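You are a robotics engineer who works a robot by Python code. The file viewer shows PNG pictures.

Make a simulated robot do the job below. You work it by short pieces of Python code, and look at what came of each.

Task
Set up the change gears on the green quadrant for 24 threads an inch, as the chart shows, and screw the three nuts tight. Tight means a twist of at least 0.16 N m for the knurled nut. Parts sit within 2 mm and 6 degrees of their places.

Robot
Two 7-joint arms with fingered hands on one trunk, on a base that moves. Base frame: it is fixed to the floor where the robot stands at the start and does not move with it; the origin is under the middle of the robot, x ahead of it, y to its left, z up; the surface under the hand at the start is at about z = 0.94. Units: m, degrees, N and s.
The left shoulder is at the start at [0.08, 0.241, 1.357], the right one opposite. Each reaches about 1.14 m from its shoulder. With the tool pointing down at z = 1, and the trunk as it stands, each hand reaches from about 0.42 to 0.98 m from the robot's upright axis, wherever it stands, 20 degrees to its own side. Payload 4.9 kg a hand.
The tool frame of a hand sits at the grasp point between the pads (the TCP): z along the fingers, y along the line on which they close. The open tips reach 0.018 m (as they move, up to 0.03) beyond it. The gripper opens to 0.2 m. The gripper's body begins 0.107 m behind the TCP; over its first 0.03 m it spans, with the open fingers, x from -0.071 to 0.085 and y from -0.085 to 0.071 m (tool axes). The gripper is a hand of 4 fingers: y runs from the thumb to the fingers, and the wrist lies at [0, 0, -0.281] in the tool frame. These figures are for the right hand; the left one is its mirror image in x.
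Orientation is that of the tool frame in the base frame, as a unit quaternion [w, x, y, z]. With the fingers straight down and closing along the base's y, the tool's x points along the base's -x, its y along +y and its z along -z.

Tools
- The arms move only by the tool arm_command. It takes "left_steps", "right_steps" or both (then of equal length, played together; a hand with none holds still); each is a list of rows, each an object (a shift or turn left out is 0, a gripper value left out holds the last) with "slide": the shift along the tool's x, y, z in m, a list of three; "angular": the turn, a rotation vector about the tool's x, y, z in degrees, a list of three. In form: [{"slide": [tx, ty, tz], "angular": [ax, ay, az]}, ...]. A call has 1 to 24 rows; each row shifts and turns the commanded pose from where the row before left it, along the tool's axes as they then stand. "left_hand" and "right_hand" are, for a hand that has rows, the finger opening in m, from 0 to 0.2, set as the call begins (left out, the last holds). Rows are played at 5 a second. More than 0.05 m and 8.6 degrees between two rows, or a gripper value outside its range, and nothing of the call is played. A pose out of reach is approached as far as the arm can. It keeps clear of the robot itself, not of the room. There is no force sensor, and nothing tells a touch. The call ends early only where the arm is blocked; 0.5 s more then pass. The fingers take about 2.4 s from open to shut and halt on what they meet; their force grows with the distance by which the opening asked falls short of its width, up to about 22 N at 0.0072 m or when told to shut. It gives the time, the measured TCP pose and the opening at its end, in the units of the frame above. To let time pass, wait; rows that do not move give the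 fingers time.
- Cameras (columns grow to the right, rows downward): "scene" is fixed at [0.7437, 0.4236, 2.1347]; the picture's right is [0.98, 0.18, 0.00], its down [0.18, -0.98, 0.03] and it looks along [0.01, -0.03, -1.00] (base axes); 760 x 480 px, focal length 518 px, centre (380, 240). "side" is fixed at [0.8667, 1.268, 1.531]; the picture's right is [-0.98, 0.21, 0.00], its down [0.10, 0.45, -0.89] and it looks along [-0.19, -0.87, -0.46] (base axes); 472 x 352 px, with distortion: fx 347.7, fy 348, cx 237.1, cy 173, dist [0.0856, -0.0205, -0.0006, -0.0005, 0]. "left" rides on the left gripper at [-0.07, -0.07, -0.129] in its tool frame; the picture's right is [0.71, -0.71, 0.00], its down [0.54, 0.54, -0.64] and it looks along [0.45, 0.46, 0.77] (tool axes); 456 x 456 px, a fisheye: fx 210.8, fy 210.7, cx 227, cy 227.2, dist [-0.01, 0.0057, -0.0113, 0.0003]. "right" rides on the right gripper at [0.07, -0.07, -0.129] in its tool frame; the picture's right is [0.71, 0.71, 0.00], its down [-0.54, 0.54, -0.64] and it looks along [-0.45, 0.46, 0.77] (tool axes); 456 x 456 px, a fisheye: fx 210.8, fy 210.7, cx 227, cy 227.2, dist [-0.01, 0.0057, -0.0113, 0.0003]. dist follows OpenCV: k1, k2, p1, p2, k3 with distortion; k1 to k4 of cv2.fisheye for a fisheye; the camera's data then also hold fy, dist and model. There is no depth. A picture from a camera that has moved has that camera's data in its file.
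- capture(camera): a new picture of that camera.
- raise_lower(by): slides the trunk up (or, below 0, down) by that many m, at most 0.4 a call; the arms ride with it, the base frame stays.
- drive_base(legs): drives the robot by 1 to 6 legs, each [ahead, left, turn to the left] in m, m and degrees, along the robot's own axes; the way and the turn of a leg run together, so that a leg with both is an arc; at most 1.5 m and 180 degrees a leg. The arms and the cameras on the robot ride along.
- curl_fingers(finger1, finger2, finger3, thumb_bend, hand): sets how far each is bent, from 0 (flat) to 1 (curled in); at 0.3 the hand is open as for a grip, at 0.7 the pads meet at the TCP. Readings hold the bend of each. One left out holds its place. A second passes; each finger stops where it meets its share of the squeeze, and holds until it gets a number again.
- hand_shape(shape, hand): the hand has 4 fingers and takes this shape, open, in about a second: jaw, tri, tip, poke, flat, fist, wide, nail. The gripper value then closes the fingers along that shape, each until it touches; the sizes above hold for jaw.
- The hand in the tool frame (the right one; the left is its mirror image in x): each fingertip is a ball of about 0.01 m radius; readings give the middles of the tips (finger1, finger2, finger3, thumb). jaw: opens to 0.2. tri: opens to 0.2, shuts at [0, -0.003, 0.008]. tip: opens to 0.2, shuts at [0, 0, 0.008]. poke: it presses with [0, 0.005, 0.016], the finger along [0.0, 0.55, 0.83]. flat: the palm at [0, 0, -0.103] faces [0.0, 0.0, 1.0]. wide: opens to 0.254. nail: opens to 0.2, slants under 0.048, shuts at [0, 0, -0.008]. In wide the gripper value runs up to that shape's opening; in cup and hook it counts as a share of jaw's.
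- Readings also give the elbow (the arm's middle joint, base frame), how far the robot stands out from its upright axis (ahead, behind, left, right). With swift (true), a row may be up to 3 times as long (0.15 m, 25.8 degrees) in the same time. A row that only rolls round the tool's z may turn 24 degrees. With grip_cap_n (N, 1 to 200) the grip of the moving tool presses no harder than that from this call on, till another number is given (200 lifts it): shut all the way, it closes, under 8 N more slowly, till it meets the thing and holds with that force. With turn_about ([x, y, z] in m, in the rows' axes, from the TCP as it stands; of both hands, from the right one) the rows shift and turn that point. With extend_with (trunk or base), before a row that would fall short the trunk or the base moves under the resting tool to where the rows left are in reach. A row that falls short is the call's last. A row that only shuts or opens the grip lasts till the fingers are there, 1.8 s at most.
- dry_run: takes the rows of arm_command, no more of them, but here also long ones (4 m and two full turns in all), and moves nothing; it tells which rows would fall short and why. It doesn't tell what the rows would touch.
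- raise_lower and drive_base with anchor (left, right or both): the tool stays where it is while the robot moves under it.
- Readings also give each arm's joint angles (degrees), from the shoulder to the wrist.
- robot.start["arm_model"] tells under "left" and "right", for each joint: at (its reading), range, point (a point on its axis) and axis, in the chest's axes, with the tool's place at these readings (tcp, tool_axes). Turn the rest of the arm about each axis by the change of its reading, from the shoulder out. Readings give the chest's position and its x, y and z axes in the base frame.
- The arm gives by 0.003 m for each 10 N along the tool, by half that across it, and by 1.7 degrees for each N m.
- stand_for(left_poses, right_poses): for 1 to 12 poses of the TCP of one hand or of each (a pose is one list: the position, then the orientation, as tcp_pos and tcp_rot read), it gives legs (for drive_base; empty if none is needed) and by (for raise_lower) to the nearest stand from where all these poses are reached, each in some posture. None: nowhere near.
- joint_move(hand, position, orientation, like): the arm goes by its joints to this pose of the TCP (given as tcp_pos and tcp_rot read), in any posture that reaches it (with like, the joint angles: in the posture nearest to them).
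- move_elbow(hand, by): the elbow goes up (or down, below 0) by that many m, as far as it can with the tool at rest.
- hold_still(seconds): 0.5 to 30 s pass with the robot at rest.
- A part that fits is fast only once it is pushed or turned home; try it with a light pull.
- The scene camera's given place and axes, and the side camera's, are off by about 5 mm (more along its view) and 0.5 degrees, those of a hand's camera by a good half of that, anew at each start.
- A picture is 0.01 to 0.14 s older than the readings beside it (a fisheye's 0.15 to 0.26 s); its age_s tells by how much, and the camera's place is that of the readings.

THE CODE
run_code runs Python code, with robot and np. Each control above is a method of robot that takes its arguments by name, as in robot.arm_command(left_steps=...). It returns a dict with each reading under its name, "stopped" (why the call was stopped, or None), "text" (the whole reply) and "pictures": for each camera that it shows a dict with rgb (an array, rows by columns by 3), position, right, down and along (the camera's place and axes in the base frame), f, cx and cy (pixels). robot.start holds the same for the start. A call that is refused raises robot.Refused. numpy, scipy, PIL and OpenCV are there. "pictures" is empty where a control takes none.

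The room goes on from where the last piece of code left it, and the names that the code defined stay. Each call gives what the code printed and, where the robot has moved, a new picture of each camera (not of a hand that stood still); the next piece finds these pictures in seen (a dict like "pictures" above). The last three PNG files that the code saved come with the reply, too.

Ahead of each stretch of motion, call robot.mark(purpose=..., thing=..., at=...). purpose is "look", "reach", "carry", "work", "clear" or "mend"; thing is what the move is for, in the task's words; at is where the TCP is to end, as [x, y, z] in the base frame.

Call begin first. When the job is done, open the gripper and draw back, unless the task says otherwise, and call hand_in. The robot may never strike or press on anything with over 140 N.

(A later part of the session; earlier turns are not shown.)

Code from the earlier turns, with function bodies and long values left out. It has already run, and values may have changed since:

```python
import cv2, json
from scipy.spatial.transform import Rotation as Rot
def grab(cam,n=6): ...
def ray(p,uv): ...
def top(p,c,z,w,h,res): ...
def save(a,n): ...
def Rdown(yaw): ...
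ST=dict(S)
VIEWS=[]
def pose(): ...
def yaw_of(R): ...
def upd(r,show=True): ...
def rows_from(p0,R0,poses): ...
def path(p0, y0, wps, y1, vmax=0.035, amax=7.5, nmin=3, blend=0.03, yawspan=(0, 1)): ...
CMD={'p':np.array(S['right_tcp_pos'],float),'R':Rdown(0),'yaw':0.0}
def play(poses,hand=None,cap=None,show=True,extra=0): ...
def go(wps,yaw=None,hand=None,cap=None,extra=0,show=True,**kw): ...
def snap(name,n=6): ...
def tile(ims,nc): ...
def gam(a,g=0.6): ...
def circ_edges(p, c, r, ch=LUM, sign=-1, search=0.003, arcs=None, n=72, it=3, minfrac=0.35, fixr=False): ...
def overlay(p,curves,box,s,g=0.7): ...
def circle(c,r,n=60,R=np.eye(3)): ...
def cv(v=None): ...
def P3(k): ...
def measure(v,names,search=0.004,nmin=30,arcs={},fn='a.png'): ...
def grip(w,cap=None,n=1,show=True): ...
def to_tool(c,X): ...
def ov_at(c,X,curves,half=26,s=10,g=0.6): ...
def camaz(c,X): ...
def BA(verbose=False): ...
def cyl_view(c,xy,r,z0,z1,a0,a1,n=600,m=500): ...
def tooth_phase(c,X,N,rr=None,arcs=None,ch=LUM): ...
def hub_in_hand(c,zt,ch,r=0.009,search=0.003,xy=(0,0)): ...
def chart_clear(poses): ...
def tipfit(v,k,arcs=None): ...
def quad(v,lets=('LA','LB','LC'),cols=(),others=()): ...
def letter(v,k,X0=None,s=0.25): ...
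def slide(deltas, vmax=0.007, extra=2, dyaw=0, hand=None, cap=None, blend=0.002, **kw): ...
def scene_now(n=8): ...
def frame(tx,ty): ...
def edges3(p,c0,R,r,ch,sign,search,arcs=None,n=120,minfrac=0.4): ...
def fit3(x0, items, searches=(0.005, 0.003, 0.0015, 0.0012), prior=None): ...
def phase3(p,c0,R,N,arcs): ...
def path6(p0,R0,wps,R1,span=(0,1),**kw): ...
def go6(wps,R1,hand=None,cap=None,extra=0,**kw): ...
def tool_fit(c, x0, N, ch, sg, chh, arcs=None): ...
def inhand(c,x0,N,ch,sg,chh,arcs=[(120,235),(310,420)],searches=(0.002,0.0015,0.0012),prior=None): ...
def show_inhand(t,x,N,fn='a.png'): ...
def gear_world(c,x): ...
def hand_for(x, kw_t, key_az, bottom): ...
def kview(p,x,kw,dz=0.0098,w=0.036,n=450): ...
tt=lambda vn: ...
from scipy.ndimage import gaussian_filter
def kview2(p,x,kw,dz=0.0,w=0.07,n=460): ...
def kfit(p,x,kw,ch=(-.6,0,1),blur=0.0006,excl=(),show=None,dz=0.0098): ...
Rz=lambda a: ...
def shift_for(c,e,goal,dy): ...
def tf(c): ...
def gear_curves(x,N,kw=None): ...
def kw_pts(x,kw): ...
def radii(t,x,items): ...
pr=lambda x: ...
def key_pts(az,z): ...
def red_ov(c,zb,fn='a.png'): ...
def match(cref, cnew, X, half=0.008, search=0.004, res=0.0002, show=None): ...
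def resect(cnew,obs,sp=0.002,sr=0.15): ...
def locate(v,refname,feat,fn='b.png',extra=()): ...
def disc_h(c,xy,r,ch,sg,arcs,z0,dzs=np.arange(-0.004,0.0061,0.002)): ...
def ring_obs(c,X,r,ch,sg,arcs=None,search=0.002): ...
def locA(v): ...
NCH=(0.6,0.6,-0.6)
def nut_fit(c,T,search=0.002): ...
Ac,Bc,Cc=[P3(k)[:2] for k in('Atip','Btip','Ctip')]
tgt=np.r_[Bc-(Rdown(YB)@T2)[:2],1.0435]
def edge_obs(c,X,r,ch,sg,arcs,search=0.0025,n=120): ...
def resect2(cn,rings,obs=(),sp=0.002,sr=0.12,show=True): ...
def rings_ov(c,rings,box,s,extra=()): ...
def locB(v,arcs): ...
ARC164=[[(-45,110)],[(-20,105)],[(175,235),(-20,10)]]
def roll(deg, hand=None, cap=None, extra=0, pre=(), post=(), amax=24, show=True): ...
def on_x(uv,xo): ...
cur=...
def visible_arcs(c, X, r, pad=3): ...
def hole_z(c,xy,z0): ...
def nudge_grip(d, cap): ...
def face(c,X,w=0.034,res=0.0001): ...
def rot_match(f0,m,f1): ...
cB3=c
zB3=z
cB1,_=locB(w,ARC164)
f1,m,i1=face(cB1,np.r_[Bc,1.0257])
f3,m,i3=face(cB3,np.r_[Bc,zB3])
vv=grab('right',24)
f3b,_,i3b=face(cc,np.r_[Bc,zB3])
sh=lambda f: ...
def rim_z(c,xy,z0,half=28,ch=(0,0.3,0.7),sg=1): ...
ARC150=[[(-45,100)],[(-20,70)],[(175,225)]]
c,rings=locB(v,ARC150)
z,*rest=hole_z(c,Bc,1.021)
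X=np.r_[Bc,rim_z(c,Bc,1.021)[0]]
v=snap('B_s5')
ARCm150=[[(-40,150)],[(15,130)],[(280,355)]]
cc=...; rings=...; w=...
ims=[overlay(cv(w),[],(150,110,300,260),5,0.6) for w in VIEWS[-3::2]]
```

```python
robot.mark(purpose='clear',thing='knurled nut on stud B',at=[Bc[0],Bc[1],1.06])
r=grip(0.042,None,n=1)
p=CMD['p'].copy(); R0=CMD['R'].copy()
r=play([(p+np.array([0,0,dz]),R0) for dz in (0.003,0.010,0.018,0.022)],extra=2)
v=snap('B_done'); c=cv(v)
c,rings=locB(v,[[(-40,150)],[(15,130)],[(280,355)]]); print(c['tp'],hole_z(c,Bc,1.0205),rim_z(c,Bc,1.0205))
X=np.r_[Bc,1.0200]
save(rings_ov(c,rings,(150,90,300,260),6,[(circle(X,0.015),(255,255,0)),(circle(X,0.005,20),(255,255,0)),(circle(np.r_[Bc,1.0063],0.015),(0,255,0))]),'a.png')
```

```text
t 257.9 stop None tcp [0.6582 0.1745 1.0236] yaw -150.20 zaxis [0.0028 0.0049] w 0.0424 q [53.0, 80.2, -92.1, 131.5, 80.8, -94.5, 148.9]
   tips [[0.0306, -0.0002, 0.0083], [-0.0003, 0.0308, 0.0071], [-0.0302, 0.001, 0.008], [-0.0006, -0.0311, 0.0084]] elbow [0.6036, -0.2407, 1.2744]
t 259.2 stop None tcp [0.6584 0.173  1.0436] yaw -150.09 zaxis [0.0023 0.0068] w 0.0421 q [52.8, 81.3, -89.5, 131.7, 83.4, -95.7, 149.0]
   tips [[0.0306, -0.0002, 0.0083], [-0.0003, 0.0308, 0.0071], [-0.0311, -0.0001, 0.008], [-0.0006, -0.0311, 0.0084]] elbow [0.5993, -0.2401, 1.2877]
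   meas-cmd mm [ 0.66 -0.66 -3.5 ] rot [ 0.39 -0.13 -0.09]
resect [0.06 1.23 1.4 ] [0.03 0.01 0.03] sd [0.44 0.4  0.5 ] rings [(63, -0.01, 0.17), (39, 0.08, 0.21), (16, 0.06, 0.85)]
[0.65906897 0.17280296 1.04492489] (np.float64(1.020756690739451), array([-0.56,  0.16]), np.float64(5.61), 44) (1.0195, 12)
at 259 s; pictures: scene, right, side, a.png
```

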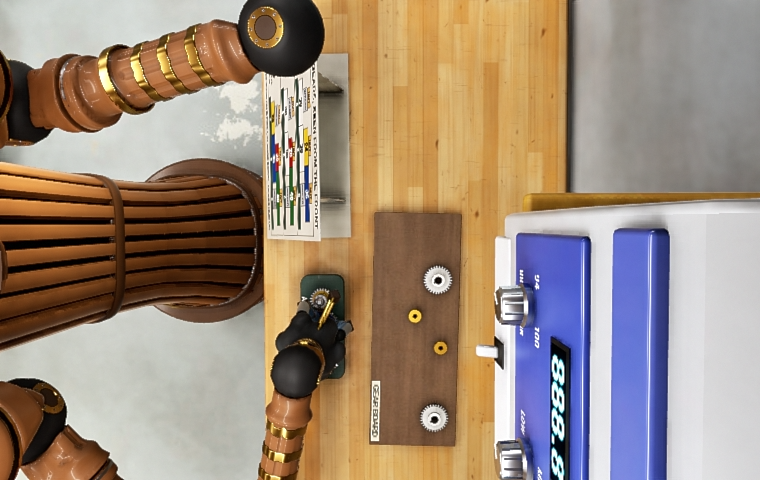

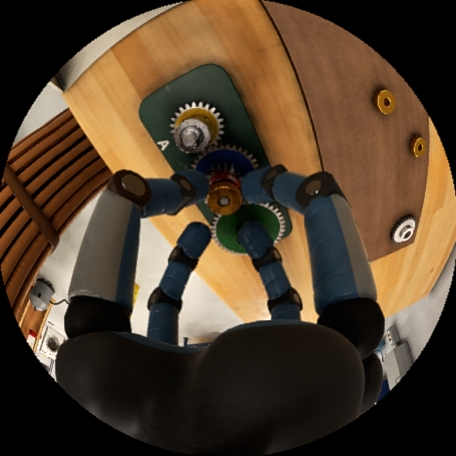

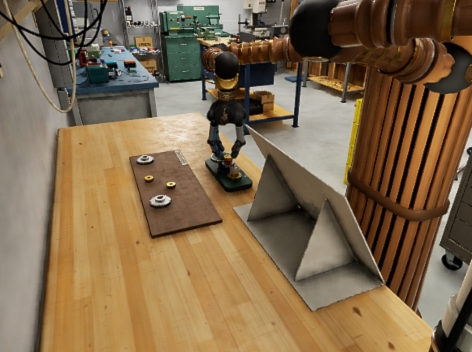

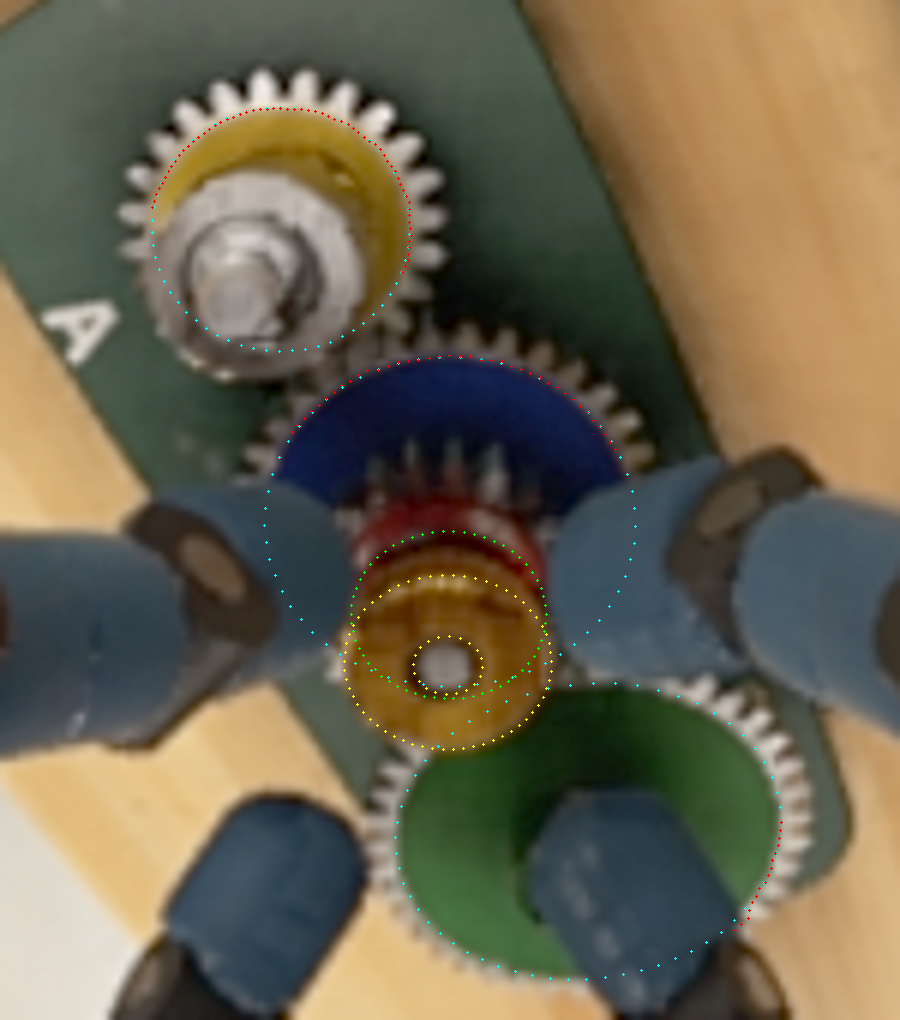

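```python
def goswift(wps,yaw,hand=None,extra=0,**kw):
    pp=path(CMD['p'],CMD['yaw'],wps,yaw,**kw); poses=[(q,Rdown(y)) for q,y in pp]
    rows=rows_from(CMD['p'],CMD['R'],poses)+[{'slide':[0,0,0]}]*extra; assert len(rows)<=24
    k={'right_hand':hand} if hand is not None else {}
    r=robot.arm_command(right_steps=rows,swift=True,**k); upd(r)
    if r['stopped']: print('STOPPED',r['text'])
    CMD['p'],CMD['R']=poses[-1][0].copy(),poses[-1][1].copy(); CMD['yaw']=yaw
    print('   rows',len(rows),'meas-cmd mm',np.round((pose()[0]-CMD['p'])*1000,2),'rot',np.round(np.degrees(Rot.from_matrix(pose()[1]@CMD['R'].T).as_rotvec()),2))
    return r
print(CMD['yaw'])
CMD['p']=c['tp'].copy(); p=CMD['p'].copy(); N2=P3('n2')
robot.mark(purpose='reach',thing='second knurled nut',at=[N2[0],N2[1],0.9715])
r=goswift([[p[0]+0.02,p[1]+0.005,1.056],[N2[0]-0.02,N2[1]-0.005,1.04],[N2[0],N2[1],1.003]],80,vmax=0.026,amax=19,blend=0.03,yawspan=(0.05,0.95))
r=go([[N2[0],N2[1],0.991]],80,vmax=0.008,extra=2,nmin=2)
v=snap('over_n2'); measure(v,['n2','n3','w1','w2'],fn='a.png'); BA(); c=cv(v)
print(c['tp'],yaw_of(c['TR']),c['TR'][:,2],'n2 in tool',to_tool(c,P3('n2'))*1e3, (P3('n2')-c['tp'])*1e3, ST['right_width'])
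```

```text
-150
t 262.8 stop None tcp [0.861  0.2317 1.004 ] yaw 79.86 zaxis [0.0018 0.0041] w 0.0421 q [37.5, 86.0, -94.5, 95.5, 85.2, -85.6, -101.1]
   tips [[0.0306, -0.0002, 0.0083], [-0.0003, 0.0308, 0.0071], [-0.0311, -0.0001, 0.008], [-0.0006, -0.0311, 0.0084]] elbow [0.6671, -0.1395, 1.322]
   rows 16 meas-cmd mm [-0.41  0.18  1.  ] rot [ 0.24 -0.1  -0.14]
t 263.7 stop None tcp [0.8608 0.2313 0.9923] yaw 79.77 zaxis [0.0031 0.0026] w 0.0421 q [37.5, 85.1, -95.0, 95.2, 84.3, -85.0, -101.1]
   tips [[0.0306, -0.0002, 0.0083], [-0.0003, 0.0308, 0.0071], [-0.0311, -0.0001, 0.008], [-0.0006, -0.0311, 0.0084]] elbow [0.6662, -0.137, 1.3133]
   meas-cmd mm [-0.61 -0.22  1.3 ] rot [ 0.15 -0.18 -0.23]
n2 d [ 1.6 -0.7] r 14.8 55 0.25 True
n3 d [ 0.8 -0.6] r 14.6 72 0.2 True
w1 d [ 1.  -0.6] r 8.9 61 0.23 True
w2 d [ 0.1 -0.6] r 5.3 27 0.24 False
mount mm [ 1.34  0.26 -0.12] deg [-0.13 -0.02 -0.37] sd [0.22 0.23 0.5 ] [0.04 0.04 0.05] rms 0.52
  at_n1 [-0.03  0.87 -0.06] [-0.02  0.05 -0.14]
  grip_n1 [-0.56 -0.92  0.41] [-0.01  0.01 -0.01]
  over_n2 [-0.99  0.36  0.54] [-0.04  0.01  0.04]
big red_down LA [0.98 0.35]
[0.85945265 0.2321819  0.99264917] 79.6661368616755 [ 8.91857742e-04  5.04098443e-03 -9.99986896e-01] n2 in tool [ 0.42294218 -2.09667555 25.91284674] [  2.00990847  -0.66155911 -25.91472867] 0.0421
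at 264 s; pictures: scene, right, side, a.png
```

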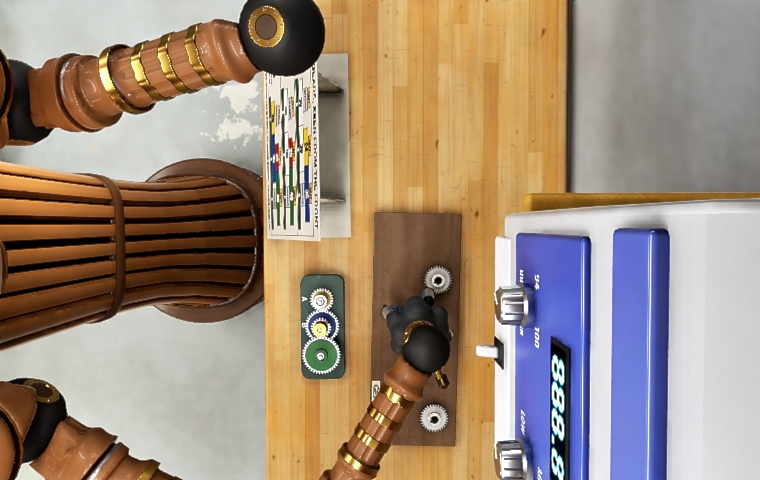

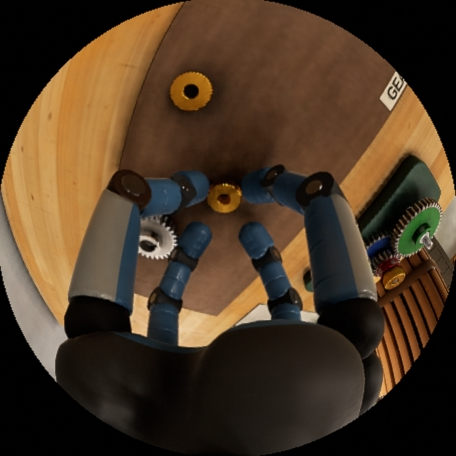

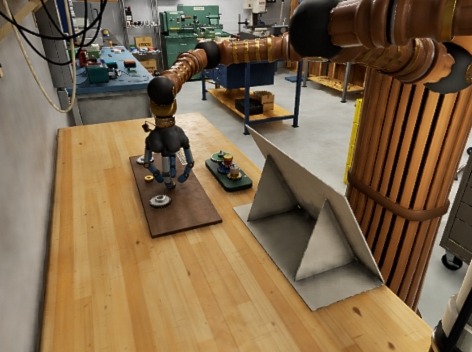

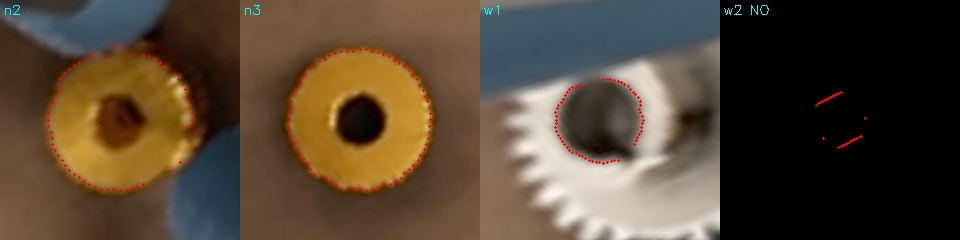

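```python
r=slide([[0.0021,-0.0004,-0.008],[0.0021,-0.0004,-0.0212]],vmax=0.008,extra=1)
r=grip(0.0,10,n=1)
v=snap('grip_n2'); measure(v,['n3','w1'],fn=None); BA(); c=cv(v)
res=circ_edges(c,P3('n2'),0.015,NCH,-1,search=0.003); print((res['c']-P3('n2'))*1e3,res['r'],res['n'])
NT=to_tool(c,res['c']); print(c['tp'],'nut in tool',NT*1e3,ST['right_width'],c['TR'][:,2])
X=res['c']; save(ov_at(c,X,[(circle(X,0.015),(255,0,0)),(circle(X,0.005,24),(255,0,0))],36,8,0.5),'a.png')
```

```text
t 264.8 stop None tcp [0.8638 0.2328 0.9718] yaw 79.77 zaxis [0.0046 0.0038] w 0.0422 q [37.2, 83.5, -96.0, 94.1, 82.7, -84.0, -101.6]
   tips [[0.0306, -0.0002, 0.0083], [-0.0003, 0.0308, 0.0071], [-0.0311, -0.0001, 0.008], [-0.0006, -0.0311, 0.0084]] elbow [0.6615, -0.1354, 1.2991]
   meas-cmd mm [0.29 1.68 2.  ] rot [ 0.22 -0.26 -0.23]
t 265.5 stop None tcp [0.8638 0.2325 0.9721] yaw 79.77 zaxis [0.0046 0.0038] w 0.0276 q [37.2, 83.5, -96.0, 94.1, 82.7, -84.0, -101.7]
   tips [[0.0252, -0.0004, 0.0083], [-0.0002, 0.0231, 0.0076], [-0.0248, -0.0003, 0.0077], [0.0, -0.0229, 0.0085]] elbow [0.6615, -0.1354, 1.2991]
n3 d [ 0.7 -1.3] r 14.6 71 0.2 True
w1 d [ 0.8 -1.9] r 9.0 39 0.24 True
mount mm [ 1.34  0.29 -0.12] deg [-0.13 -0.02 -0.36] sd [0.22 0.23 0.5 ] [0.04 0.04 0.05] rms 0.52
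  grip_n1 [-0.52 -0.94  0.41] [-0.01  0.01 -0.01]
  over_n2 [-0.95  0.31  0.54] [-0.05  0.01  0.04]
  grip_n2 [-0.72  1.2   0.33] [ 0.01 -0.    0.  ]
big red_down LA [0.98 0.35]
[-0.24731189  0.37949143  0.        ] 0.01424862825820632 59
[0.86220924 0.23244136 0.97142661] nut in tool [0.75707258 0.87613548 4.69707504] 0.0276 [ 0.00382185  0.00385289 -0.99998527]
at 266 s; pictures: scene, right, side, a.png
```

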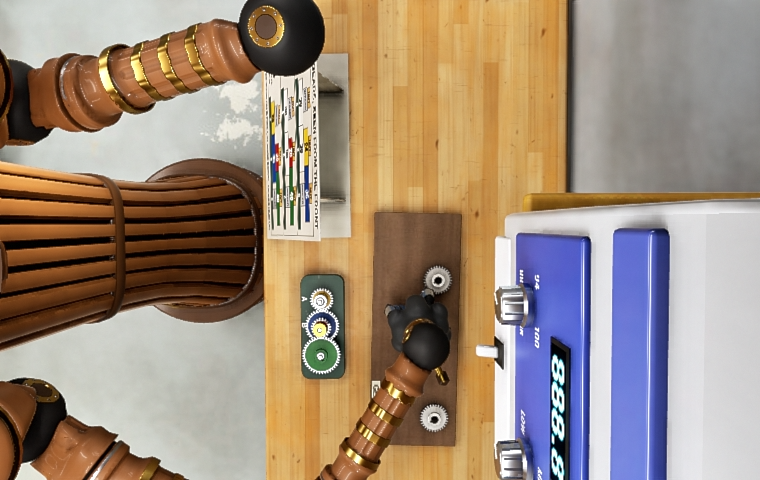

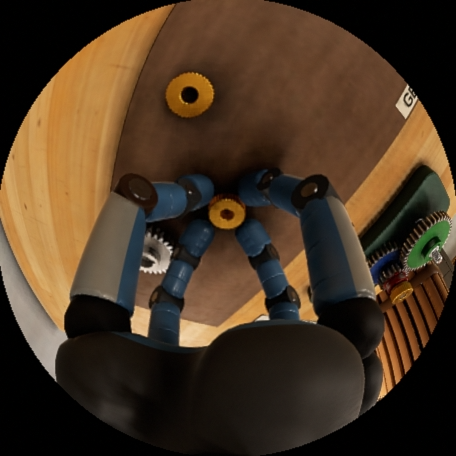

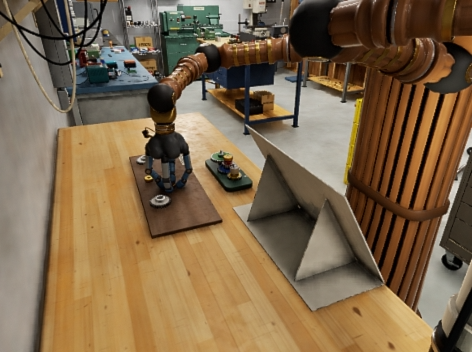

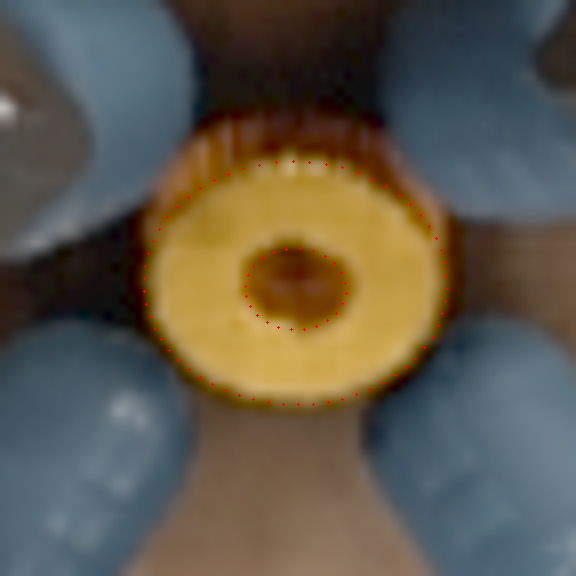

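```python
def hole_in_hand(c,T):
    X=c['tp']+c['TR']@T; a=circ_edges(c,X,0.005,(1,0.5,0),1,search=0.002,n=48); return to_tool(c,a['c']),a
CMD['p']=c['tp'].copy(); p=CMD['p'].copy(); R0=CMD['R'].copy()
Ac,Bc,Cc=[P3(k)[:2] for k in('Atip','Btip','Ctip')]
robot.mark(purpose='carry',thing='knurled nut onto stud C',at=[Cc[0],Cc[1],1.03])
r=play([(p+np.array([0,0,dz]),R0) for dz in (0.0,0.0,0.002,0.008,0.016,0.023,0.026)],show=False)
v=snap('lift_n2',3); c=cv(v); VIEWS.pop(); T2,a=hole_in_hand(c,NT); print(NT*1e3,T2*1e3,a['r'],a['n'],ST['right_width'])
assert np.linalg.norm(T2-NT)<0.0018 and ST['right_width']>0.025
YC=142; tgt=np.r_[Cc-(Rdown(YC)@np.array([0.0005,0.0003,0]))[:2],1.045]
r=go([[p[0],p[1],1.052],[tgt[0],tgt[1],1.058],tgt],YC,extra=2,vmax=0.03,blend=0.03,yawspan=(0.1,0.92))
v=snap('nut_aboveC'); c=cv(v); X=c['tp']+c['TR']@T2
cur=[(circle(X,0.015),(255,0,0)),(circle(np.r_[Cc,1.0199],0.005),(0,255,255)),(circle(np.r_[Bc,1.0203],0.015),(0,255,255)),(circle(np.r_[Ac,1.0199],0.005),(0,255,255)),(circle(np.r_[Ac,0.9765],0.0204),(0,255,255)),(circle(np.r_[Bc,0.9765],0.0323),(0,255,255)),(circle(np.r_[Cc,0.9965],0.0364),(0,255,255))]
save(overlay(c,cur,(90,110,330,270),5,0.6),'a.png')
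```

```text
[0.75707258 0.87613548 4.69707504] [0.74645015 0.84461886 4.6971703 ] 0.005577595954138455 38 0.0244
Traceback (most recent call last):
  File "code139", line 9, in <module>
    assert np.linalg.norm(T2-NT)<0.0018 and ST['right_width']>0.025
           ^^^^^^^^^^^^^^^^^^^^^^^^^^^^^^^^^^^^^^^^^^^^^^^^^^^^^^^^
AssertionError
at 267 s; pictures: scene, right, side
```

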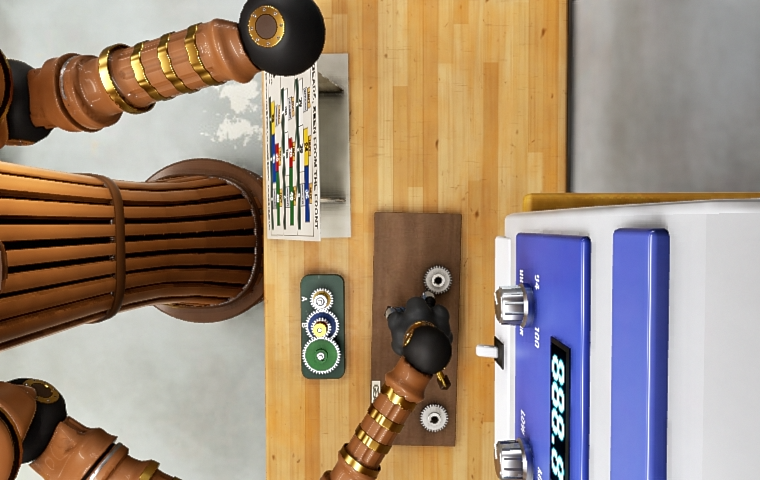

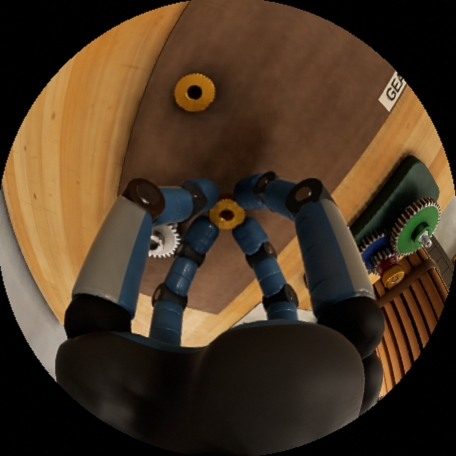

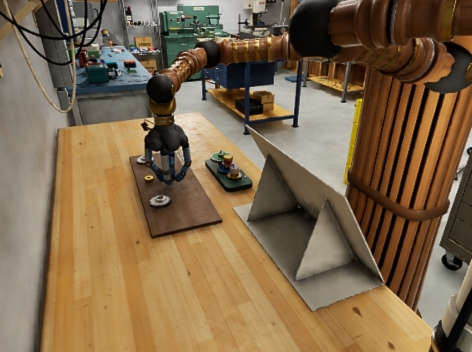

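```python
print(ST['right_fingertips'],ST['right_bend'])
vv=grab('right',6); c2=dict(c); c2['rgb']=vv['rgb']; X=c['tp']+c['TR']@T2
save(ov_at(c2,X,[(circle(X,0.015),(255,0,0)),(circle(X,0.005,24),(255,0,0))],50,8,0.5),'a.png')
```

```text
[[0.0236, 0.0003, 0.0078], [-0.0017, 0.0221, 0.0077], [-0.021, 0.0005, 0.007], [0.0002, -0.0214, 0.0074]] [0.65, 0.65, 0.66, 0.66]
at 267 s; pictures: a.png
```

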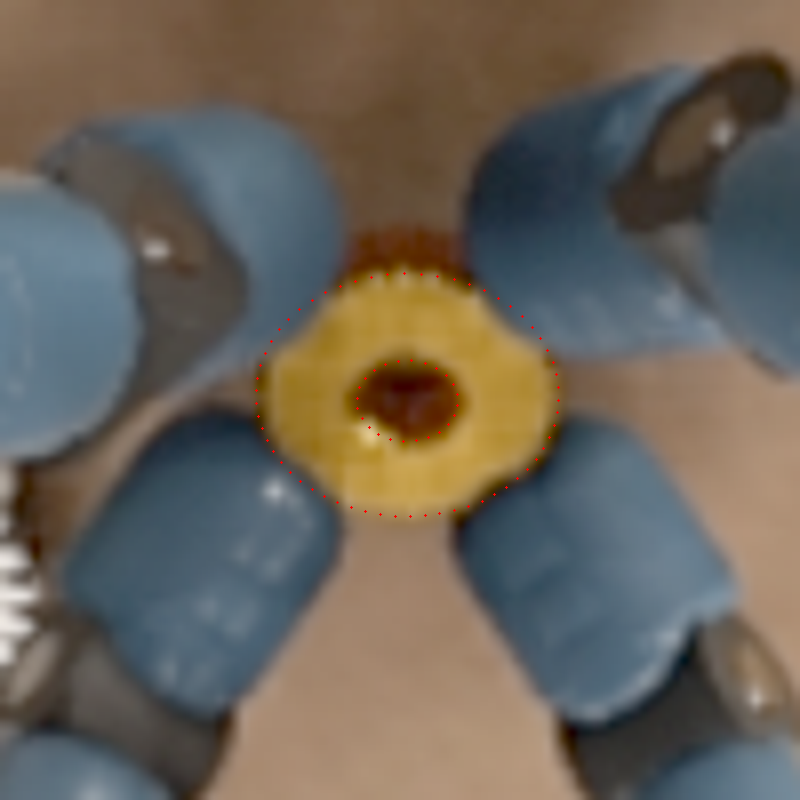

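```python
YC=142; tgt=np.r_[Cc-(Rdown(YC)@np.array([0.0006,0.0005,0]))[:2],1.045]
r=go([[p[0]-0.004,p[1]-0.002,1.052],[tgt[0],tgt[1],1.058],tgt],YC,extra=2,vmax=0.03,blend=0.03,yawspan=(0.1,0.92))
v=snap('nut_aboveC'); c=cv(v); X=c['tp']+c['TR']@T2
cur=[(circle(X,0.015),(255,0,0)),(circle(np.r_[Cc,1.0199],0.005),(0,255,255)),(circle(np.r_[Bc,1.0203],0.015),(0,255,255)),(circle(np.r_[Ac,1.0199],0.005),(0,255,255)),(circle(np.r_[Ac,0.9765],0.0204),(0,255,255)),(circle(np.r_[Bc,0.9765],0.0323),(0,255,255)),(circle(np.r_[Cc,0.9965],0.0364),(0,255,255))]
save(overlay(c,cur,(90,110,330,270),5,0.6),'a.png')
```

```text
t 270.7 stop None tcp [0.6699 0.1125 1.0434] yaw 141.97 zaxis [ 0.0038 -0.0013] w 0.0244 q [60.8, 89.9, -94.1, 132.4, 86.8, -87.0, -150.0]
   tips [[0.0228, 0.001, 0.0077], [-0.0002, 0.0228, 0.0084], [-0.0212, 0.0013, 0.0074], [0.0002, -0.0214, 0.0074]] elbow [0.5653, -0.2928, 1.3503]
   meas-cmd mm [ 0.55 -2.32 -1.6 ] rot [-0.07 -0.22 -0.03]
at 271 s; pictures: scene, right, side, a.png
```

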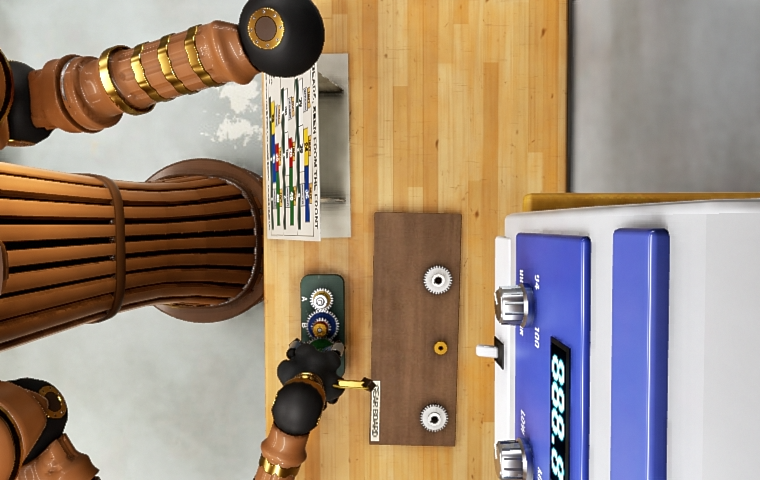

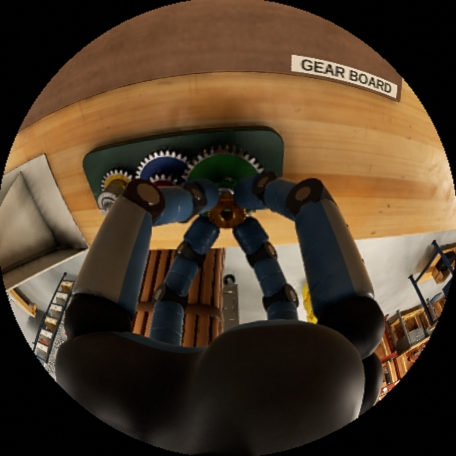

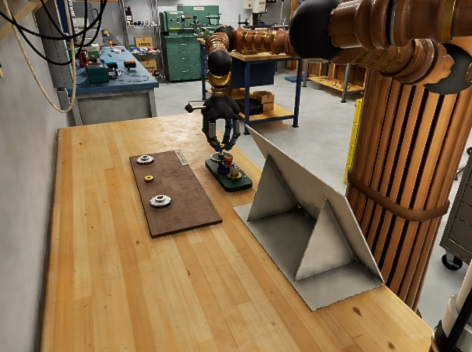

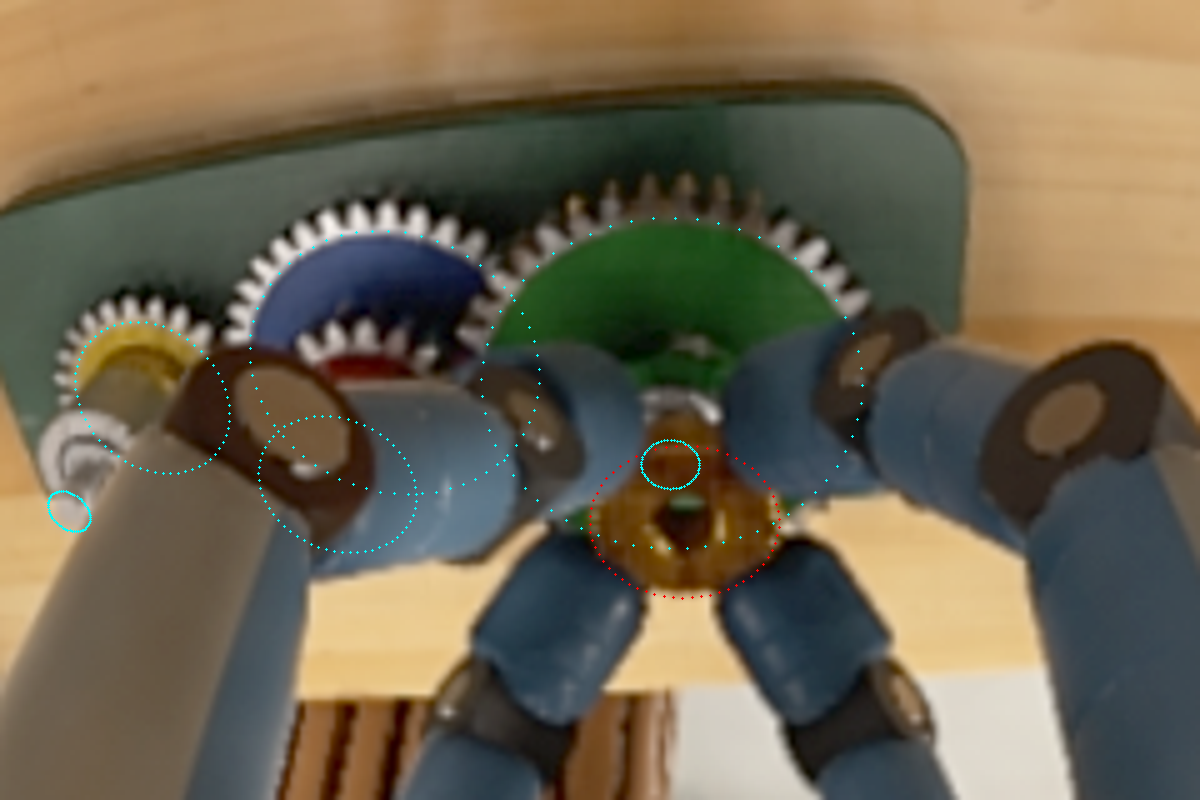

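```python
ARCC=[[(-15,100)],[(-35,85)],[(-55,70)]]
c,rings=locB(v,ARCC); T3,a=hole_in_hand(c,T2); print(T3*1e3,a['r'],a['n'])
X=c['tp']+c['TR']@T3; print('tp',c['tp'],'nut off',(X[:2]-Cc)*1e3,((c['tp']+c['TR']@np.array([0.0005,0.0004,0.0048]))[:2]-Cc)*1e3,c['TR'][:,2])
save(rings_ov(c,rings,(95,130,290,245),6,[(circle(X,0.015),(255,255,0)),(circle(X,0.005,24),(255,255,0)),(circle(np.r_[Cc,1.0063],0.009),(0,255,0)),(circle(np.r_[Ac,1.0199],0.005,20),(0,255,0))]),'a.png')
```

```text
resect [ 0.47  0.18 -0.44] [ 0.02 -0.    0.13] sd [0.42 0.44 0.63] rings [(32, 0.17, 0.14), (38, -0.17, 0.09), (41, -0.0, 0.16)]
[0.80306447 1.4569337  4.69859732] 0.004544398385892372 27
tp [0.67029482 0.11282164 1.04178016] nut off [ 0.51709869 -2.89302919] [ 0.92657862 -1.87288353] [ 1.61759511e-04 -2.85739634e-03 -9.99995905e-01]
at 271 s; pictures: a.png
```

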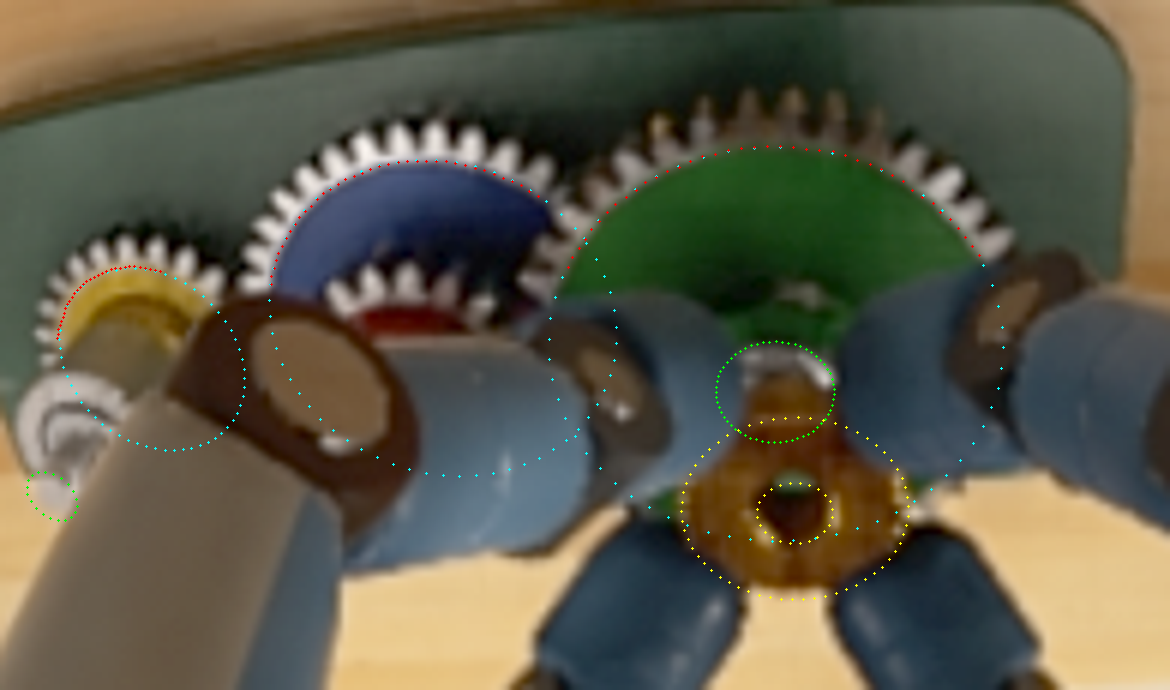

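```python
cp=c; TC=np.array([0.00124,0.00103,0.0048])
r=slide([[-0.0012,0.0028,-0.0008],[-0.0012,0.0028,-0.0075]],vmax=0.003,extra=2,blend=0.001)
v=snap('nut_onC'); c,rings=locB(v,ARCC); X=c['tp']+c['TR']@TC
print('tp',c['tp'],'d',(c['tp']-cp['tp'])*1e3,'nut off',(X[:2]-Cc)*1e3,c['TR'][:,2],hole_z(c,Cc,1.029))
save(rings_ov(c,rings,(170,150,280,250),8,[(circle(X,0.015),(255,255,0)),(circle(X,0.005,24),(255,255,0)),(circle(np.r_[Cc,1.0063],0.015),(0,255,0))]),'a.png')
```

```text
t 272.3 stop None tcp [0.6697 0.1148 1.0348] yaw 141.97 zaxis [ 0.0038 -0.0013] w 0.0244 q [60.3, 89.3, -94.9, 132.4, 85.8, -86.8, -149.4]
   tips [[0.0228, 0.001, 0.0077], [-0.0002, 0.0228, 0.0084], [-0.0212, 0.0013, 0.0074], [0.0002, -0.0214, 0.0074]] elbow [0.5694, -0.2906, 1.347]
   meas-cmd mm [ 1.55 -2.82 -2.7 ] rot [-0.07 -0.22 -0.03]
resect [-0.13  0.08 -0.47] [-0.   -0.02  0.05] sd [0.41 0.43 0.62] rings [(33, 0.09, 0.18), (36, -0.17, 0.12), (40, 0.08, 0.18)]
tp [0.6682998  0.11598535 1.03460321] d [-1.99502222  3.16371043 -7.17694712] nut off [-0.87596249  0.34441734] [-5.19649114e-04 -1.70118545e-03 -9.99998418e-01] (np.float64(1.0304462767596672), array([-0.07,  0.5 ]), np.float64(4.81), 33)
at 272 s; pictures: scene, right, side, a.png
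```

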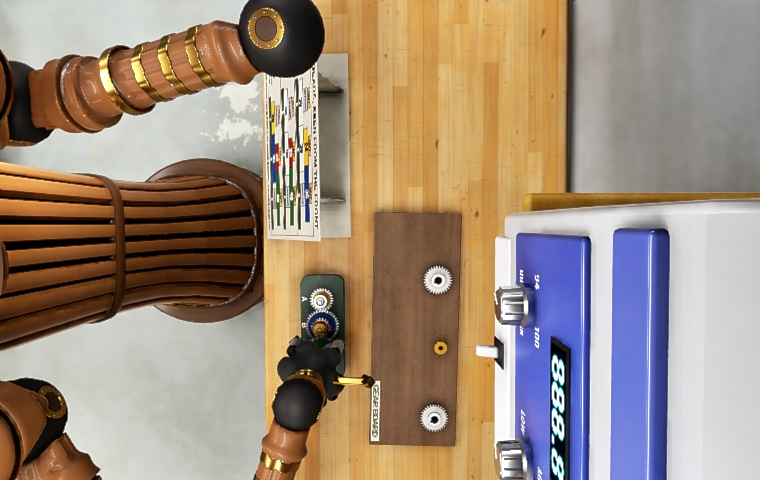

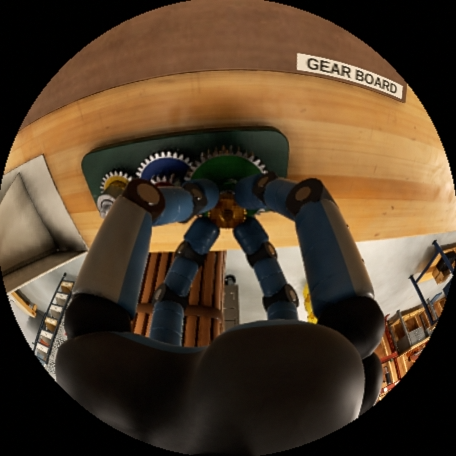

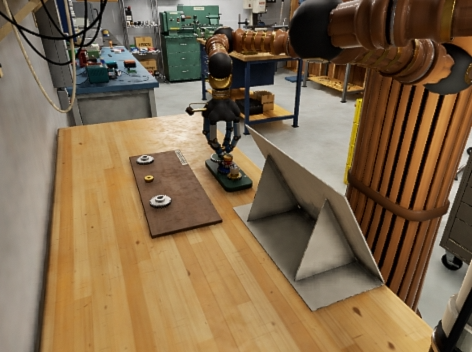

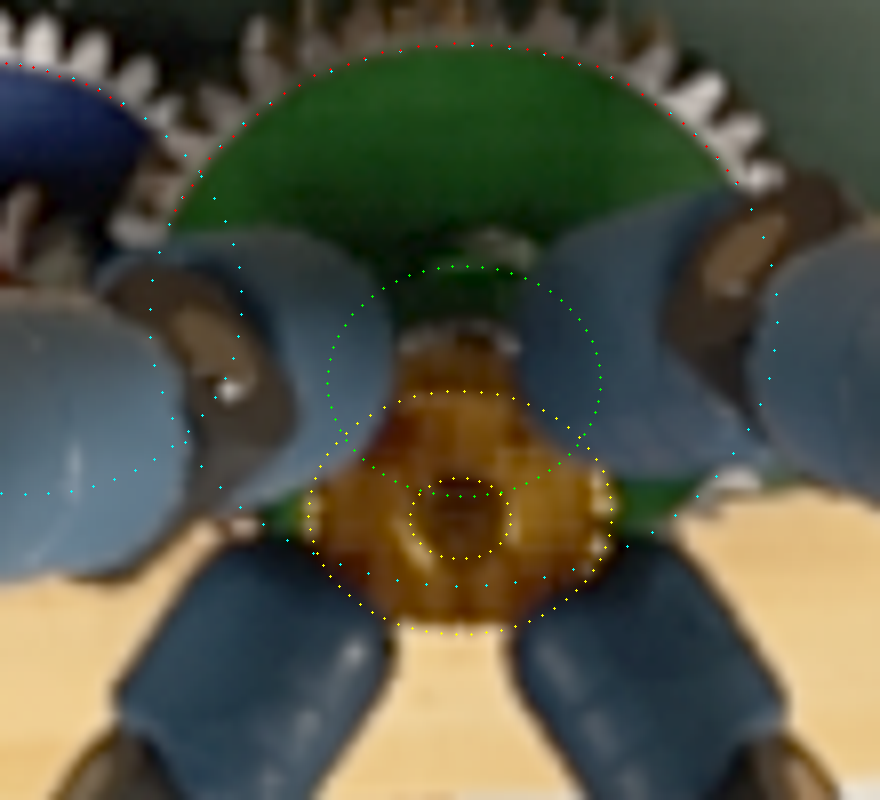

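```python
cp=c
r=slide([0.0008,-0.0011,-0.0064],vmax=0.003,extra=1,nmin=3)
v=snap('nut_onC2'); c,rings=locB(v,ARCC); print('tp',c['tp'],'d',(c['tp']-cp['tp'])*1e3,(c['tp'][:2]-Cc)*1e3,hole_z(c,Cc,1.027),rim_z(c,Cc,1.027,half=14))
assert c['tp'][2]<1.032
robot.mark(purpose='work',thing='screw the knurled nut on stud C',at=[Cc[0],Cc[1],1.024])
r=roll(304)
r=roll(-304,hand=0.040,pre=(0.0,),extra=2)
v=snap('C_r1'); ARCC2=[[(-15,100)],[(-30,75)],[(-50,60)]]; c,rings=locB(v,ARCC2); print('tp',c['tp'],(c['tp'][:2]-Cc)*1e3,hole_z(c,Cc,1.026),rim_z(c,Cc,1.026))
X=np.r_[Cc,rim_z(c,Cc,1.026)[0]]
save(rings_ov(c,rings,(95,130,300,255),5.5,[(circle(X,0.015),(255,255,0)),(circle(np.r_[Cc,1.0063],0.015),(0,255,0))]),'a.png')
```

```text
t 273.4 stop None tcp [0.6699 0.1153 1.0312] yaw 141.97 zaxis [ 0.0038 -0.0013] w 0.0243 q [60.3, 89.0, -95.4, 132.2, 85.3, -86.6, -149.6]
   tips [[0.0228, 0.001, 0.0077], [-0.0002, 0.0228, 0.0084], [-0.0212, 0.0013, 0.0074], [0.0002, -0.0214, 0.0074]] elbow [0.571, -0.2859, 1.3399]
   meas-cmd mm [ 0.95 -1.22  0.1 ] rot [-0.07 -0.22 -0.03]
resect [ 0.73 -0.32 -0.11] [ 0.   -0.02  0.05] sd [0.41 0.43 0.62] rings [(33, 0.17, 0.22), (34, -0.16, 0.15), (39, 0.08, 0.19)]
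tp [0.66899804 0.11550126 1.0307179 ] d [ 0.69824436 -0.48409724 -3.88530986] [-0.52020149  1.44312358] (np.float64(1.0262146510410526), array([ 0.03, -0.2 ]), np.float64(4.93), 41) (1.0266, 14)
t 276.9 stop None tcp [0.6695 0.1143 1.0294] yaw -162.28 zaxis [-0.0014 -0.0043] w 0.0239 q [60.9, 77.0, -89.7, 132.1, 80.3, -99.1, 153.2]
   tips [[0.0217, 0.0001, 0.0066], [-0.0002, 0.0228, 0.0084], [-0.022, 0.0012, 0.008], [0.0002, -0.0214, 0.0074]] elbow [0.5596, -0.2787, 1.2532]
   meas-cmd mm [ 0.55 -2.22 -1.7 ] rot [-0.24  0.08 -0.28]
t 281.5 stop None tcp [0.6694 0.1157 1.0295] yaw 142.19 zaxis [0.0019 0.0057] w 0.0399 q [60.2, 91.0, -97.7, 132.2, 85.2, -83.3, -149.6]
   tips [[0.0304, -0.0001, 0.0081], [-0.0004, 0.0301, 0.0076], [-0.0295, 0.0002, 0.0084], [0.0003, -0.0299, 0.0087]] elbow [0.5686, -0.2892, 1.3626]
   meas-cmd mm [ 0.45 -0.82 -1.6 ] rot [ 0.33 -0.11  0.19]
resect [-1.24  1.09  0.43] [-0.01 -0.03 -0.07] sd [0.43 0.45 0.69] rings [(24, 0.01, 0.45), (32, -0.17, 0.13), (29, 0.17, 0.14)]
tp [0.66877398 0.11564608 1.02926149] [-0.74426532  1.58794436] (np.float64(1.0250308804269026), array([ 0., -0.]), np.float64(4.93), 39) (1.02425, 28)
at 282 s; pictures: scene, right, side, a.png
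```

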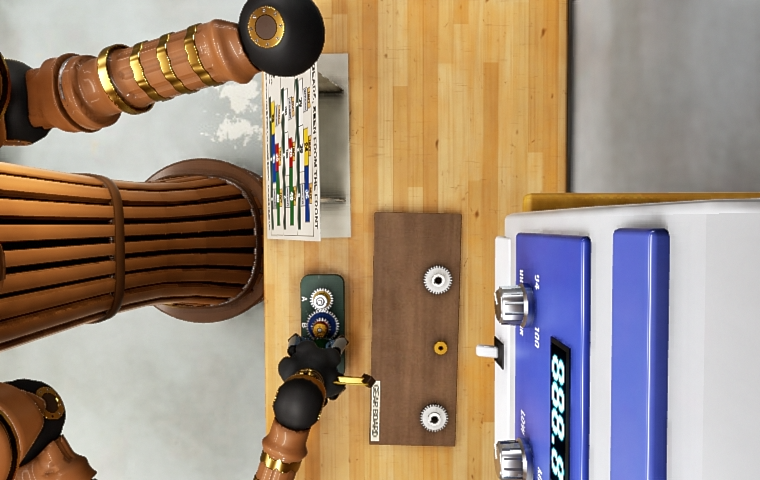

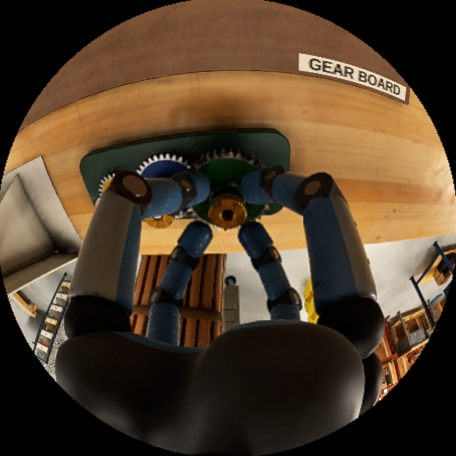

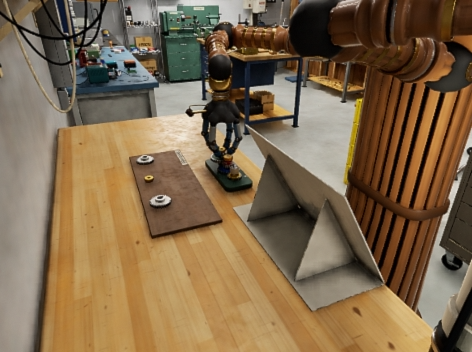

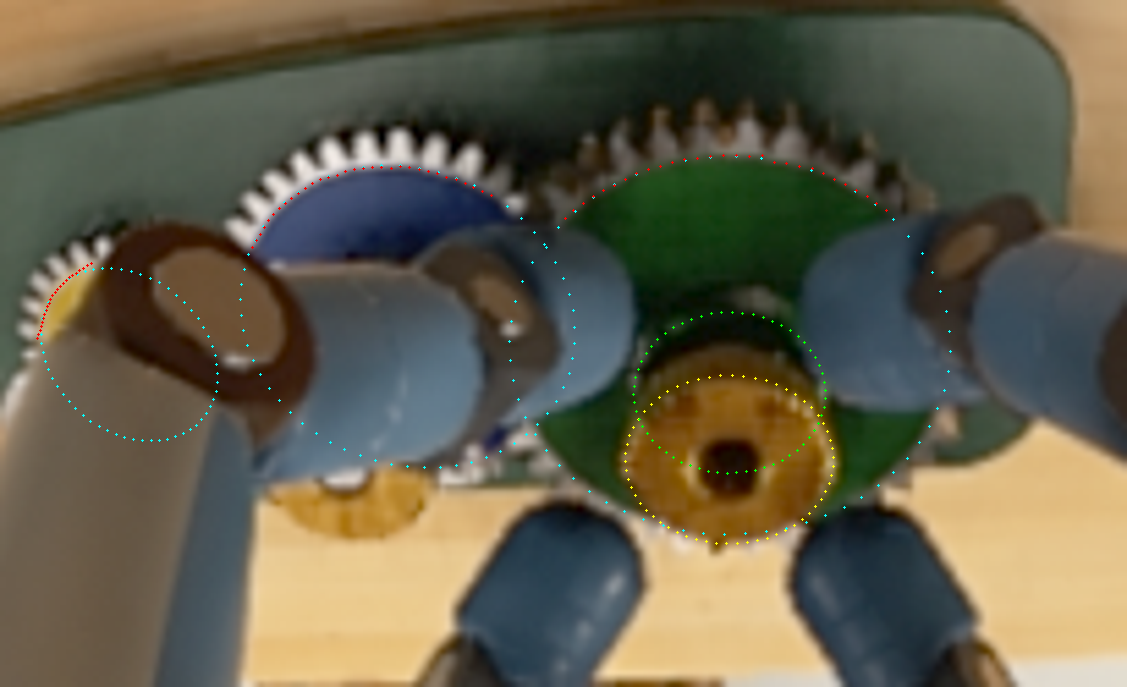

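```python
nudge_grip([0.0005,-0.0009,-0.0012],12); print(ST['right_width'],ST['time'])
r=roll(304,pre=(0.0005,))
r=roll(-304,hand=0.040,pre=(0.0008,))
grip(0.0,12,n=1,show=False); print(ST['right_width'],ST['time'])
r=roll(304,pre=(0.0005,))
r=roll(-304,hand=0.040,pre=(0.0008,),extra=2)
v=snap('C_r3'); ARCC3=[[(50,100)],[(-30,75)],[(-50,60)]]; c,rings=locB(v,ARCC3); print('tp',c['tp'],(c['tp'][:2]-Cc)*1e3,hole_z(c,Cc,1.023),rim_z(c,Cc,1.023),'B',rim_z(c,Bc,1.020))
X=np.r_[Cc,rim_z(c,Cc,1.023)[0]]
save(rings_ov(c,rings,(95,130,300,255),5.5,[(circle(X,0.015),(255,255,0)),(circle(np.r_[Cc,1.0063],0.015),(0,255,0))]),'a.png')
```

```text
0.0223 282.8
t 286.6 stop None tcp [0.6693 0.1149 1.0269] yaw -162.51 zaxis [0.0011 0.0062] w 0.022 q [61.2, 76.2, -89.6, 132.2, 79.6, -99.2, 152.8]
   tips [[0.022, 0.0011, 0.0079], [-0.0013, 0.0235, 0.009], [-0.0223, -0.0001, 0.0074], [-0.0008, -0.0206, 0.0086]] elbow [0.5526, -0.2819, 1.2487]
   meas-cmd mm [-0.15 -0.72 -2.5 ] rot [ 0.36 -0.06 -0.51]
t 291.1 stop None tcp [0.6717 0.1149 1.0272] yaw 142.19 zaxis [-0.0006  0.0044] w 0.0394 q [60.2, 91.1, -98.0, 131.8, 85.3, -83.0, -150.0]
   tips [[0.0302, -0.0002, 0.008], [0.001, 0.0293, 0.0083], [-0.0299, 0.0003, 0.0078], [0.0003, -0.0291, 0.0082]] elbow [0.5706, -0.2875, 1.3624]
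   meas-cmd mm [ 2.25 -0.72 -1.4 ] rot [0.25 0.03 0.19]
0.0252 292.8
t 296.5 stop None tcp [0.671  0.1151 1.0256] yaw -162.06 zaxis [0.001  0.0062] w 0.0246 q [61.2, 76.6, -89.9, 131.9, 79.9, -98.7, 152.3]
   tips [[0.0208, -0.0006, 0.008], [-0.0007, 0.0223, 0.0086], [-0.0237, 0.0003, 0.0074], [-0.0002, -0.0219, 0.0074]] elbow [0.5579, -0.2837, 1.2528]
   meas-cmd mm [ 1.55 -0.52 -2.5 ] rot [ 0.36 -0.06 -0.05]
t 301.3 stop None tcp [0.6713 0.1144 1.0268] yaw 142.08 zaxis [0.0013 0.0038] w 0.041 q [60.2, 91.2, -98.4, 131.8, 85.0, -82.7, -149.8]
   tips [[0.0297, 0.0, 0.0081], [0.0001, 0.0312, 0.0078], [-0.0291, 0.0002, 0.0079], [-0.0001, -0.0298, 0.0077]] elbow [0.5706, -0.2868, 1.362]
   meas-cmd mm [ 1.85 -1.22 -0.5 ] rot [ 0.22 -0.07  0.08]
resect [-1.47  1.08 -2.51] [-0.07 -0.06 -0.11] sd [0.44 0.47 0.7 ] rings [(8, -0.01, 0.21), (29, -0.17, 0.19), (24, 0.18, 0.23)]
tp [0.6705808  0.11524653 1.02490736] [1.0625619  1.18840151] (np.float64(1.0216464462283557), array([-0.01,  0.05]), np.float64(5.25), 34) (1.02135, 28) B (1.0193, 28)
at 301 s; pictures: scene, side, a.png
```

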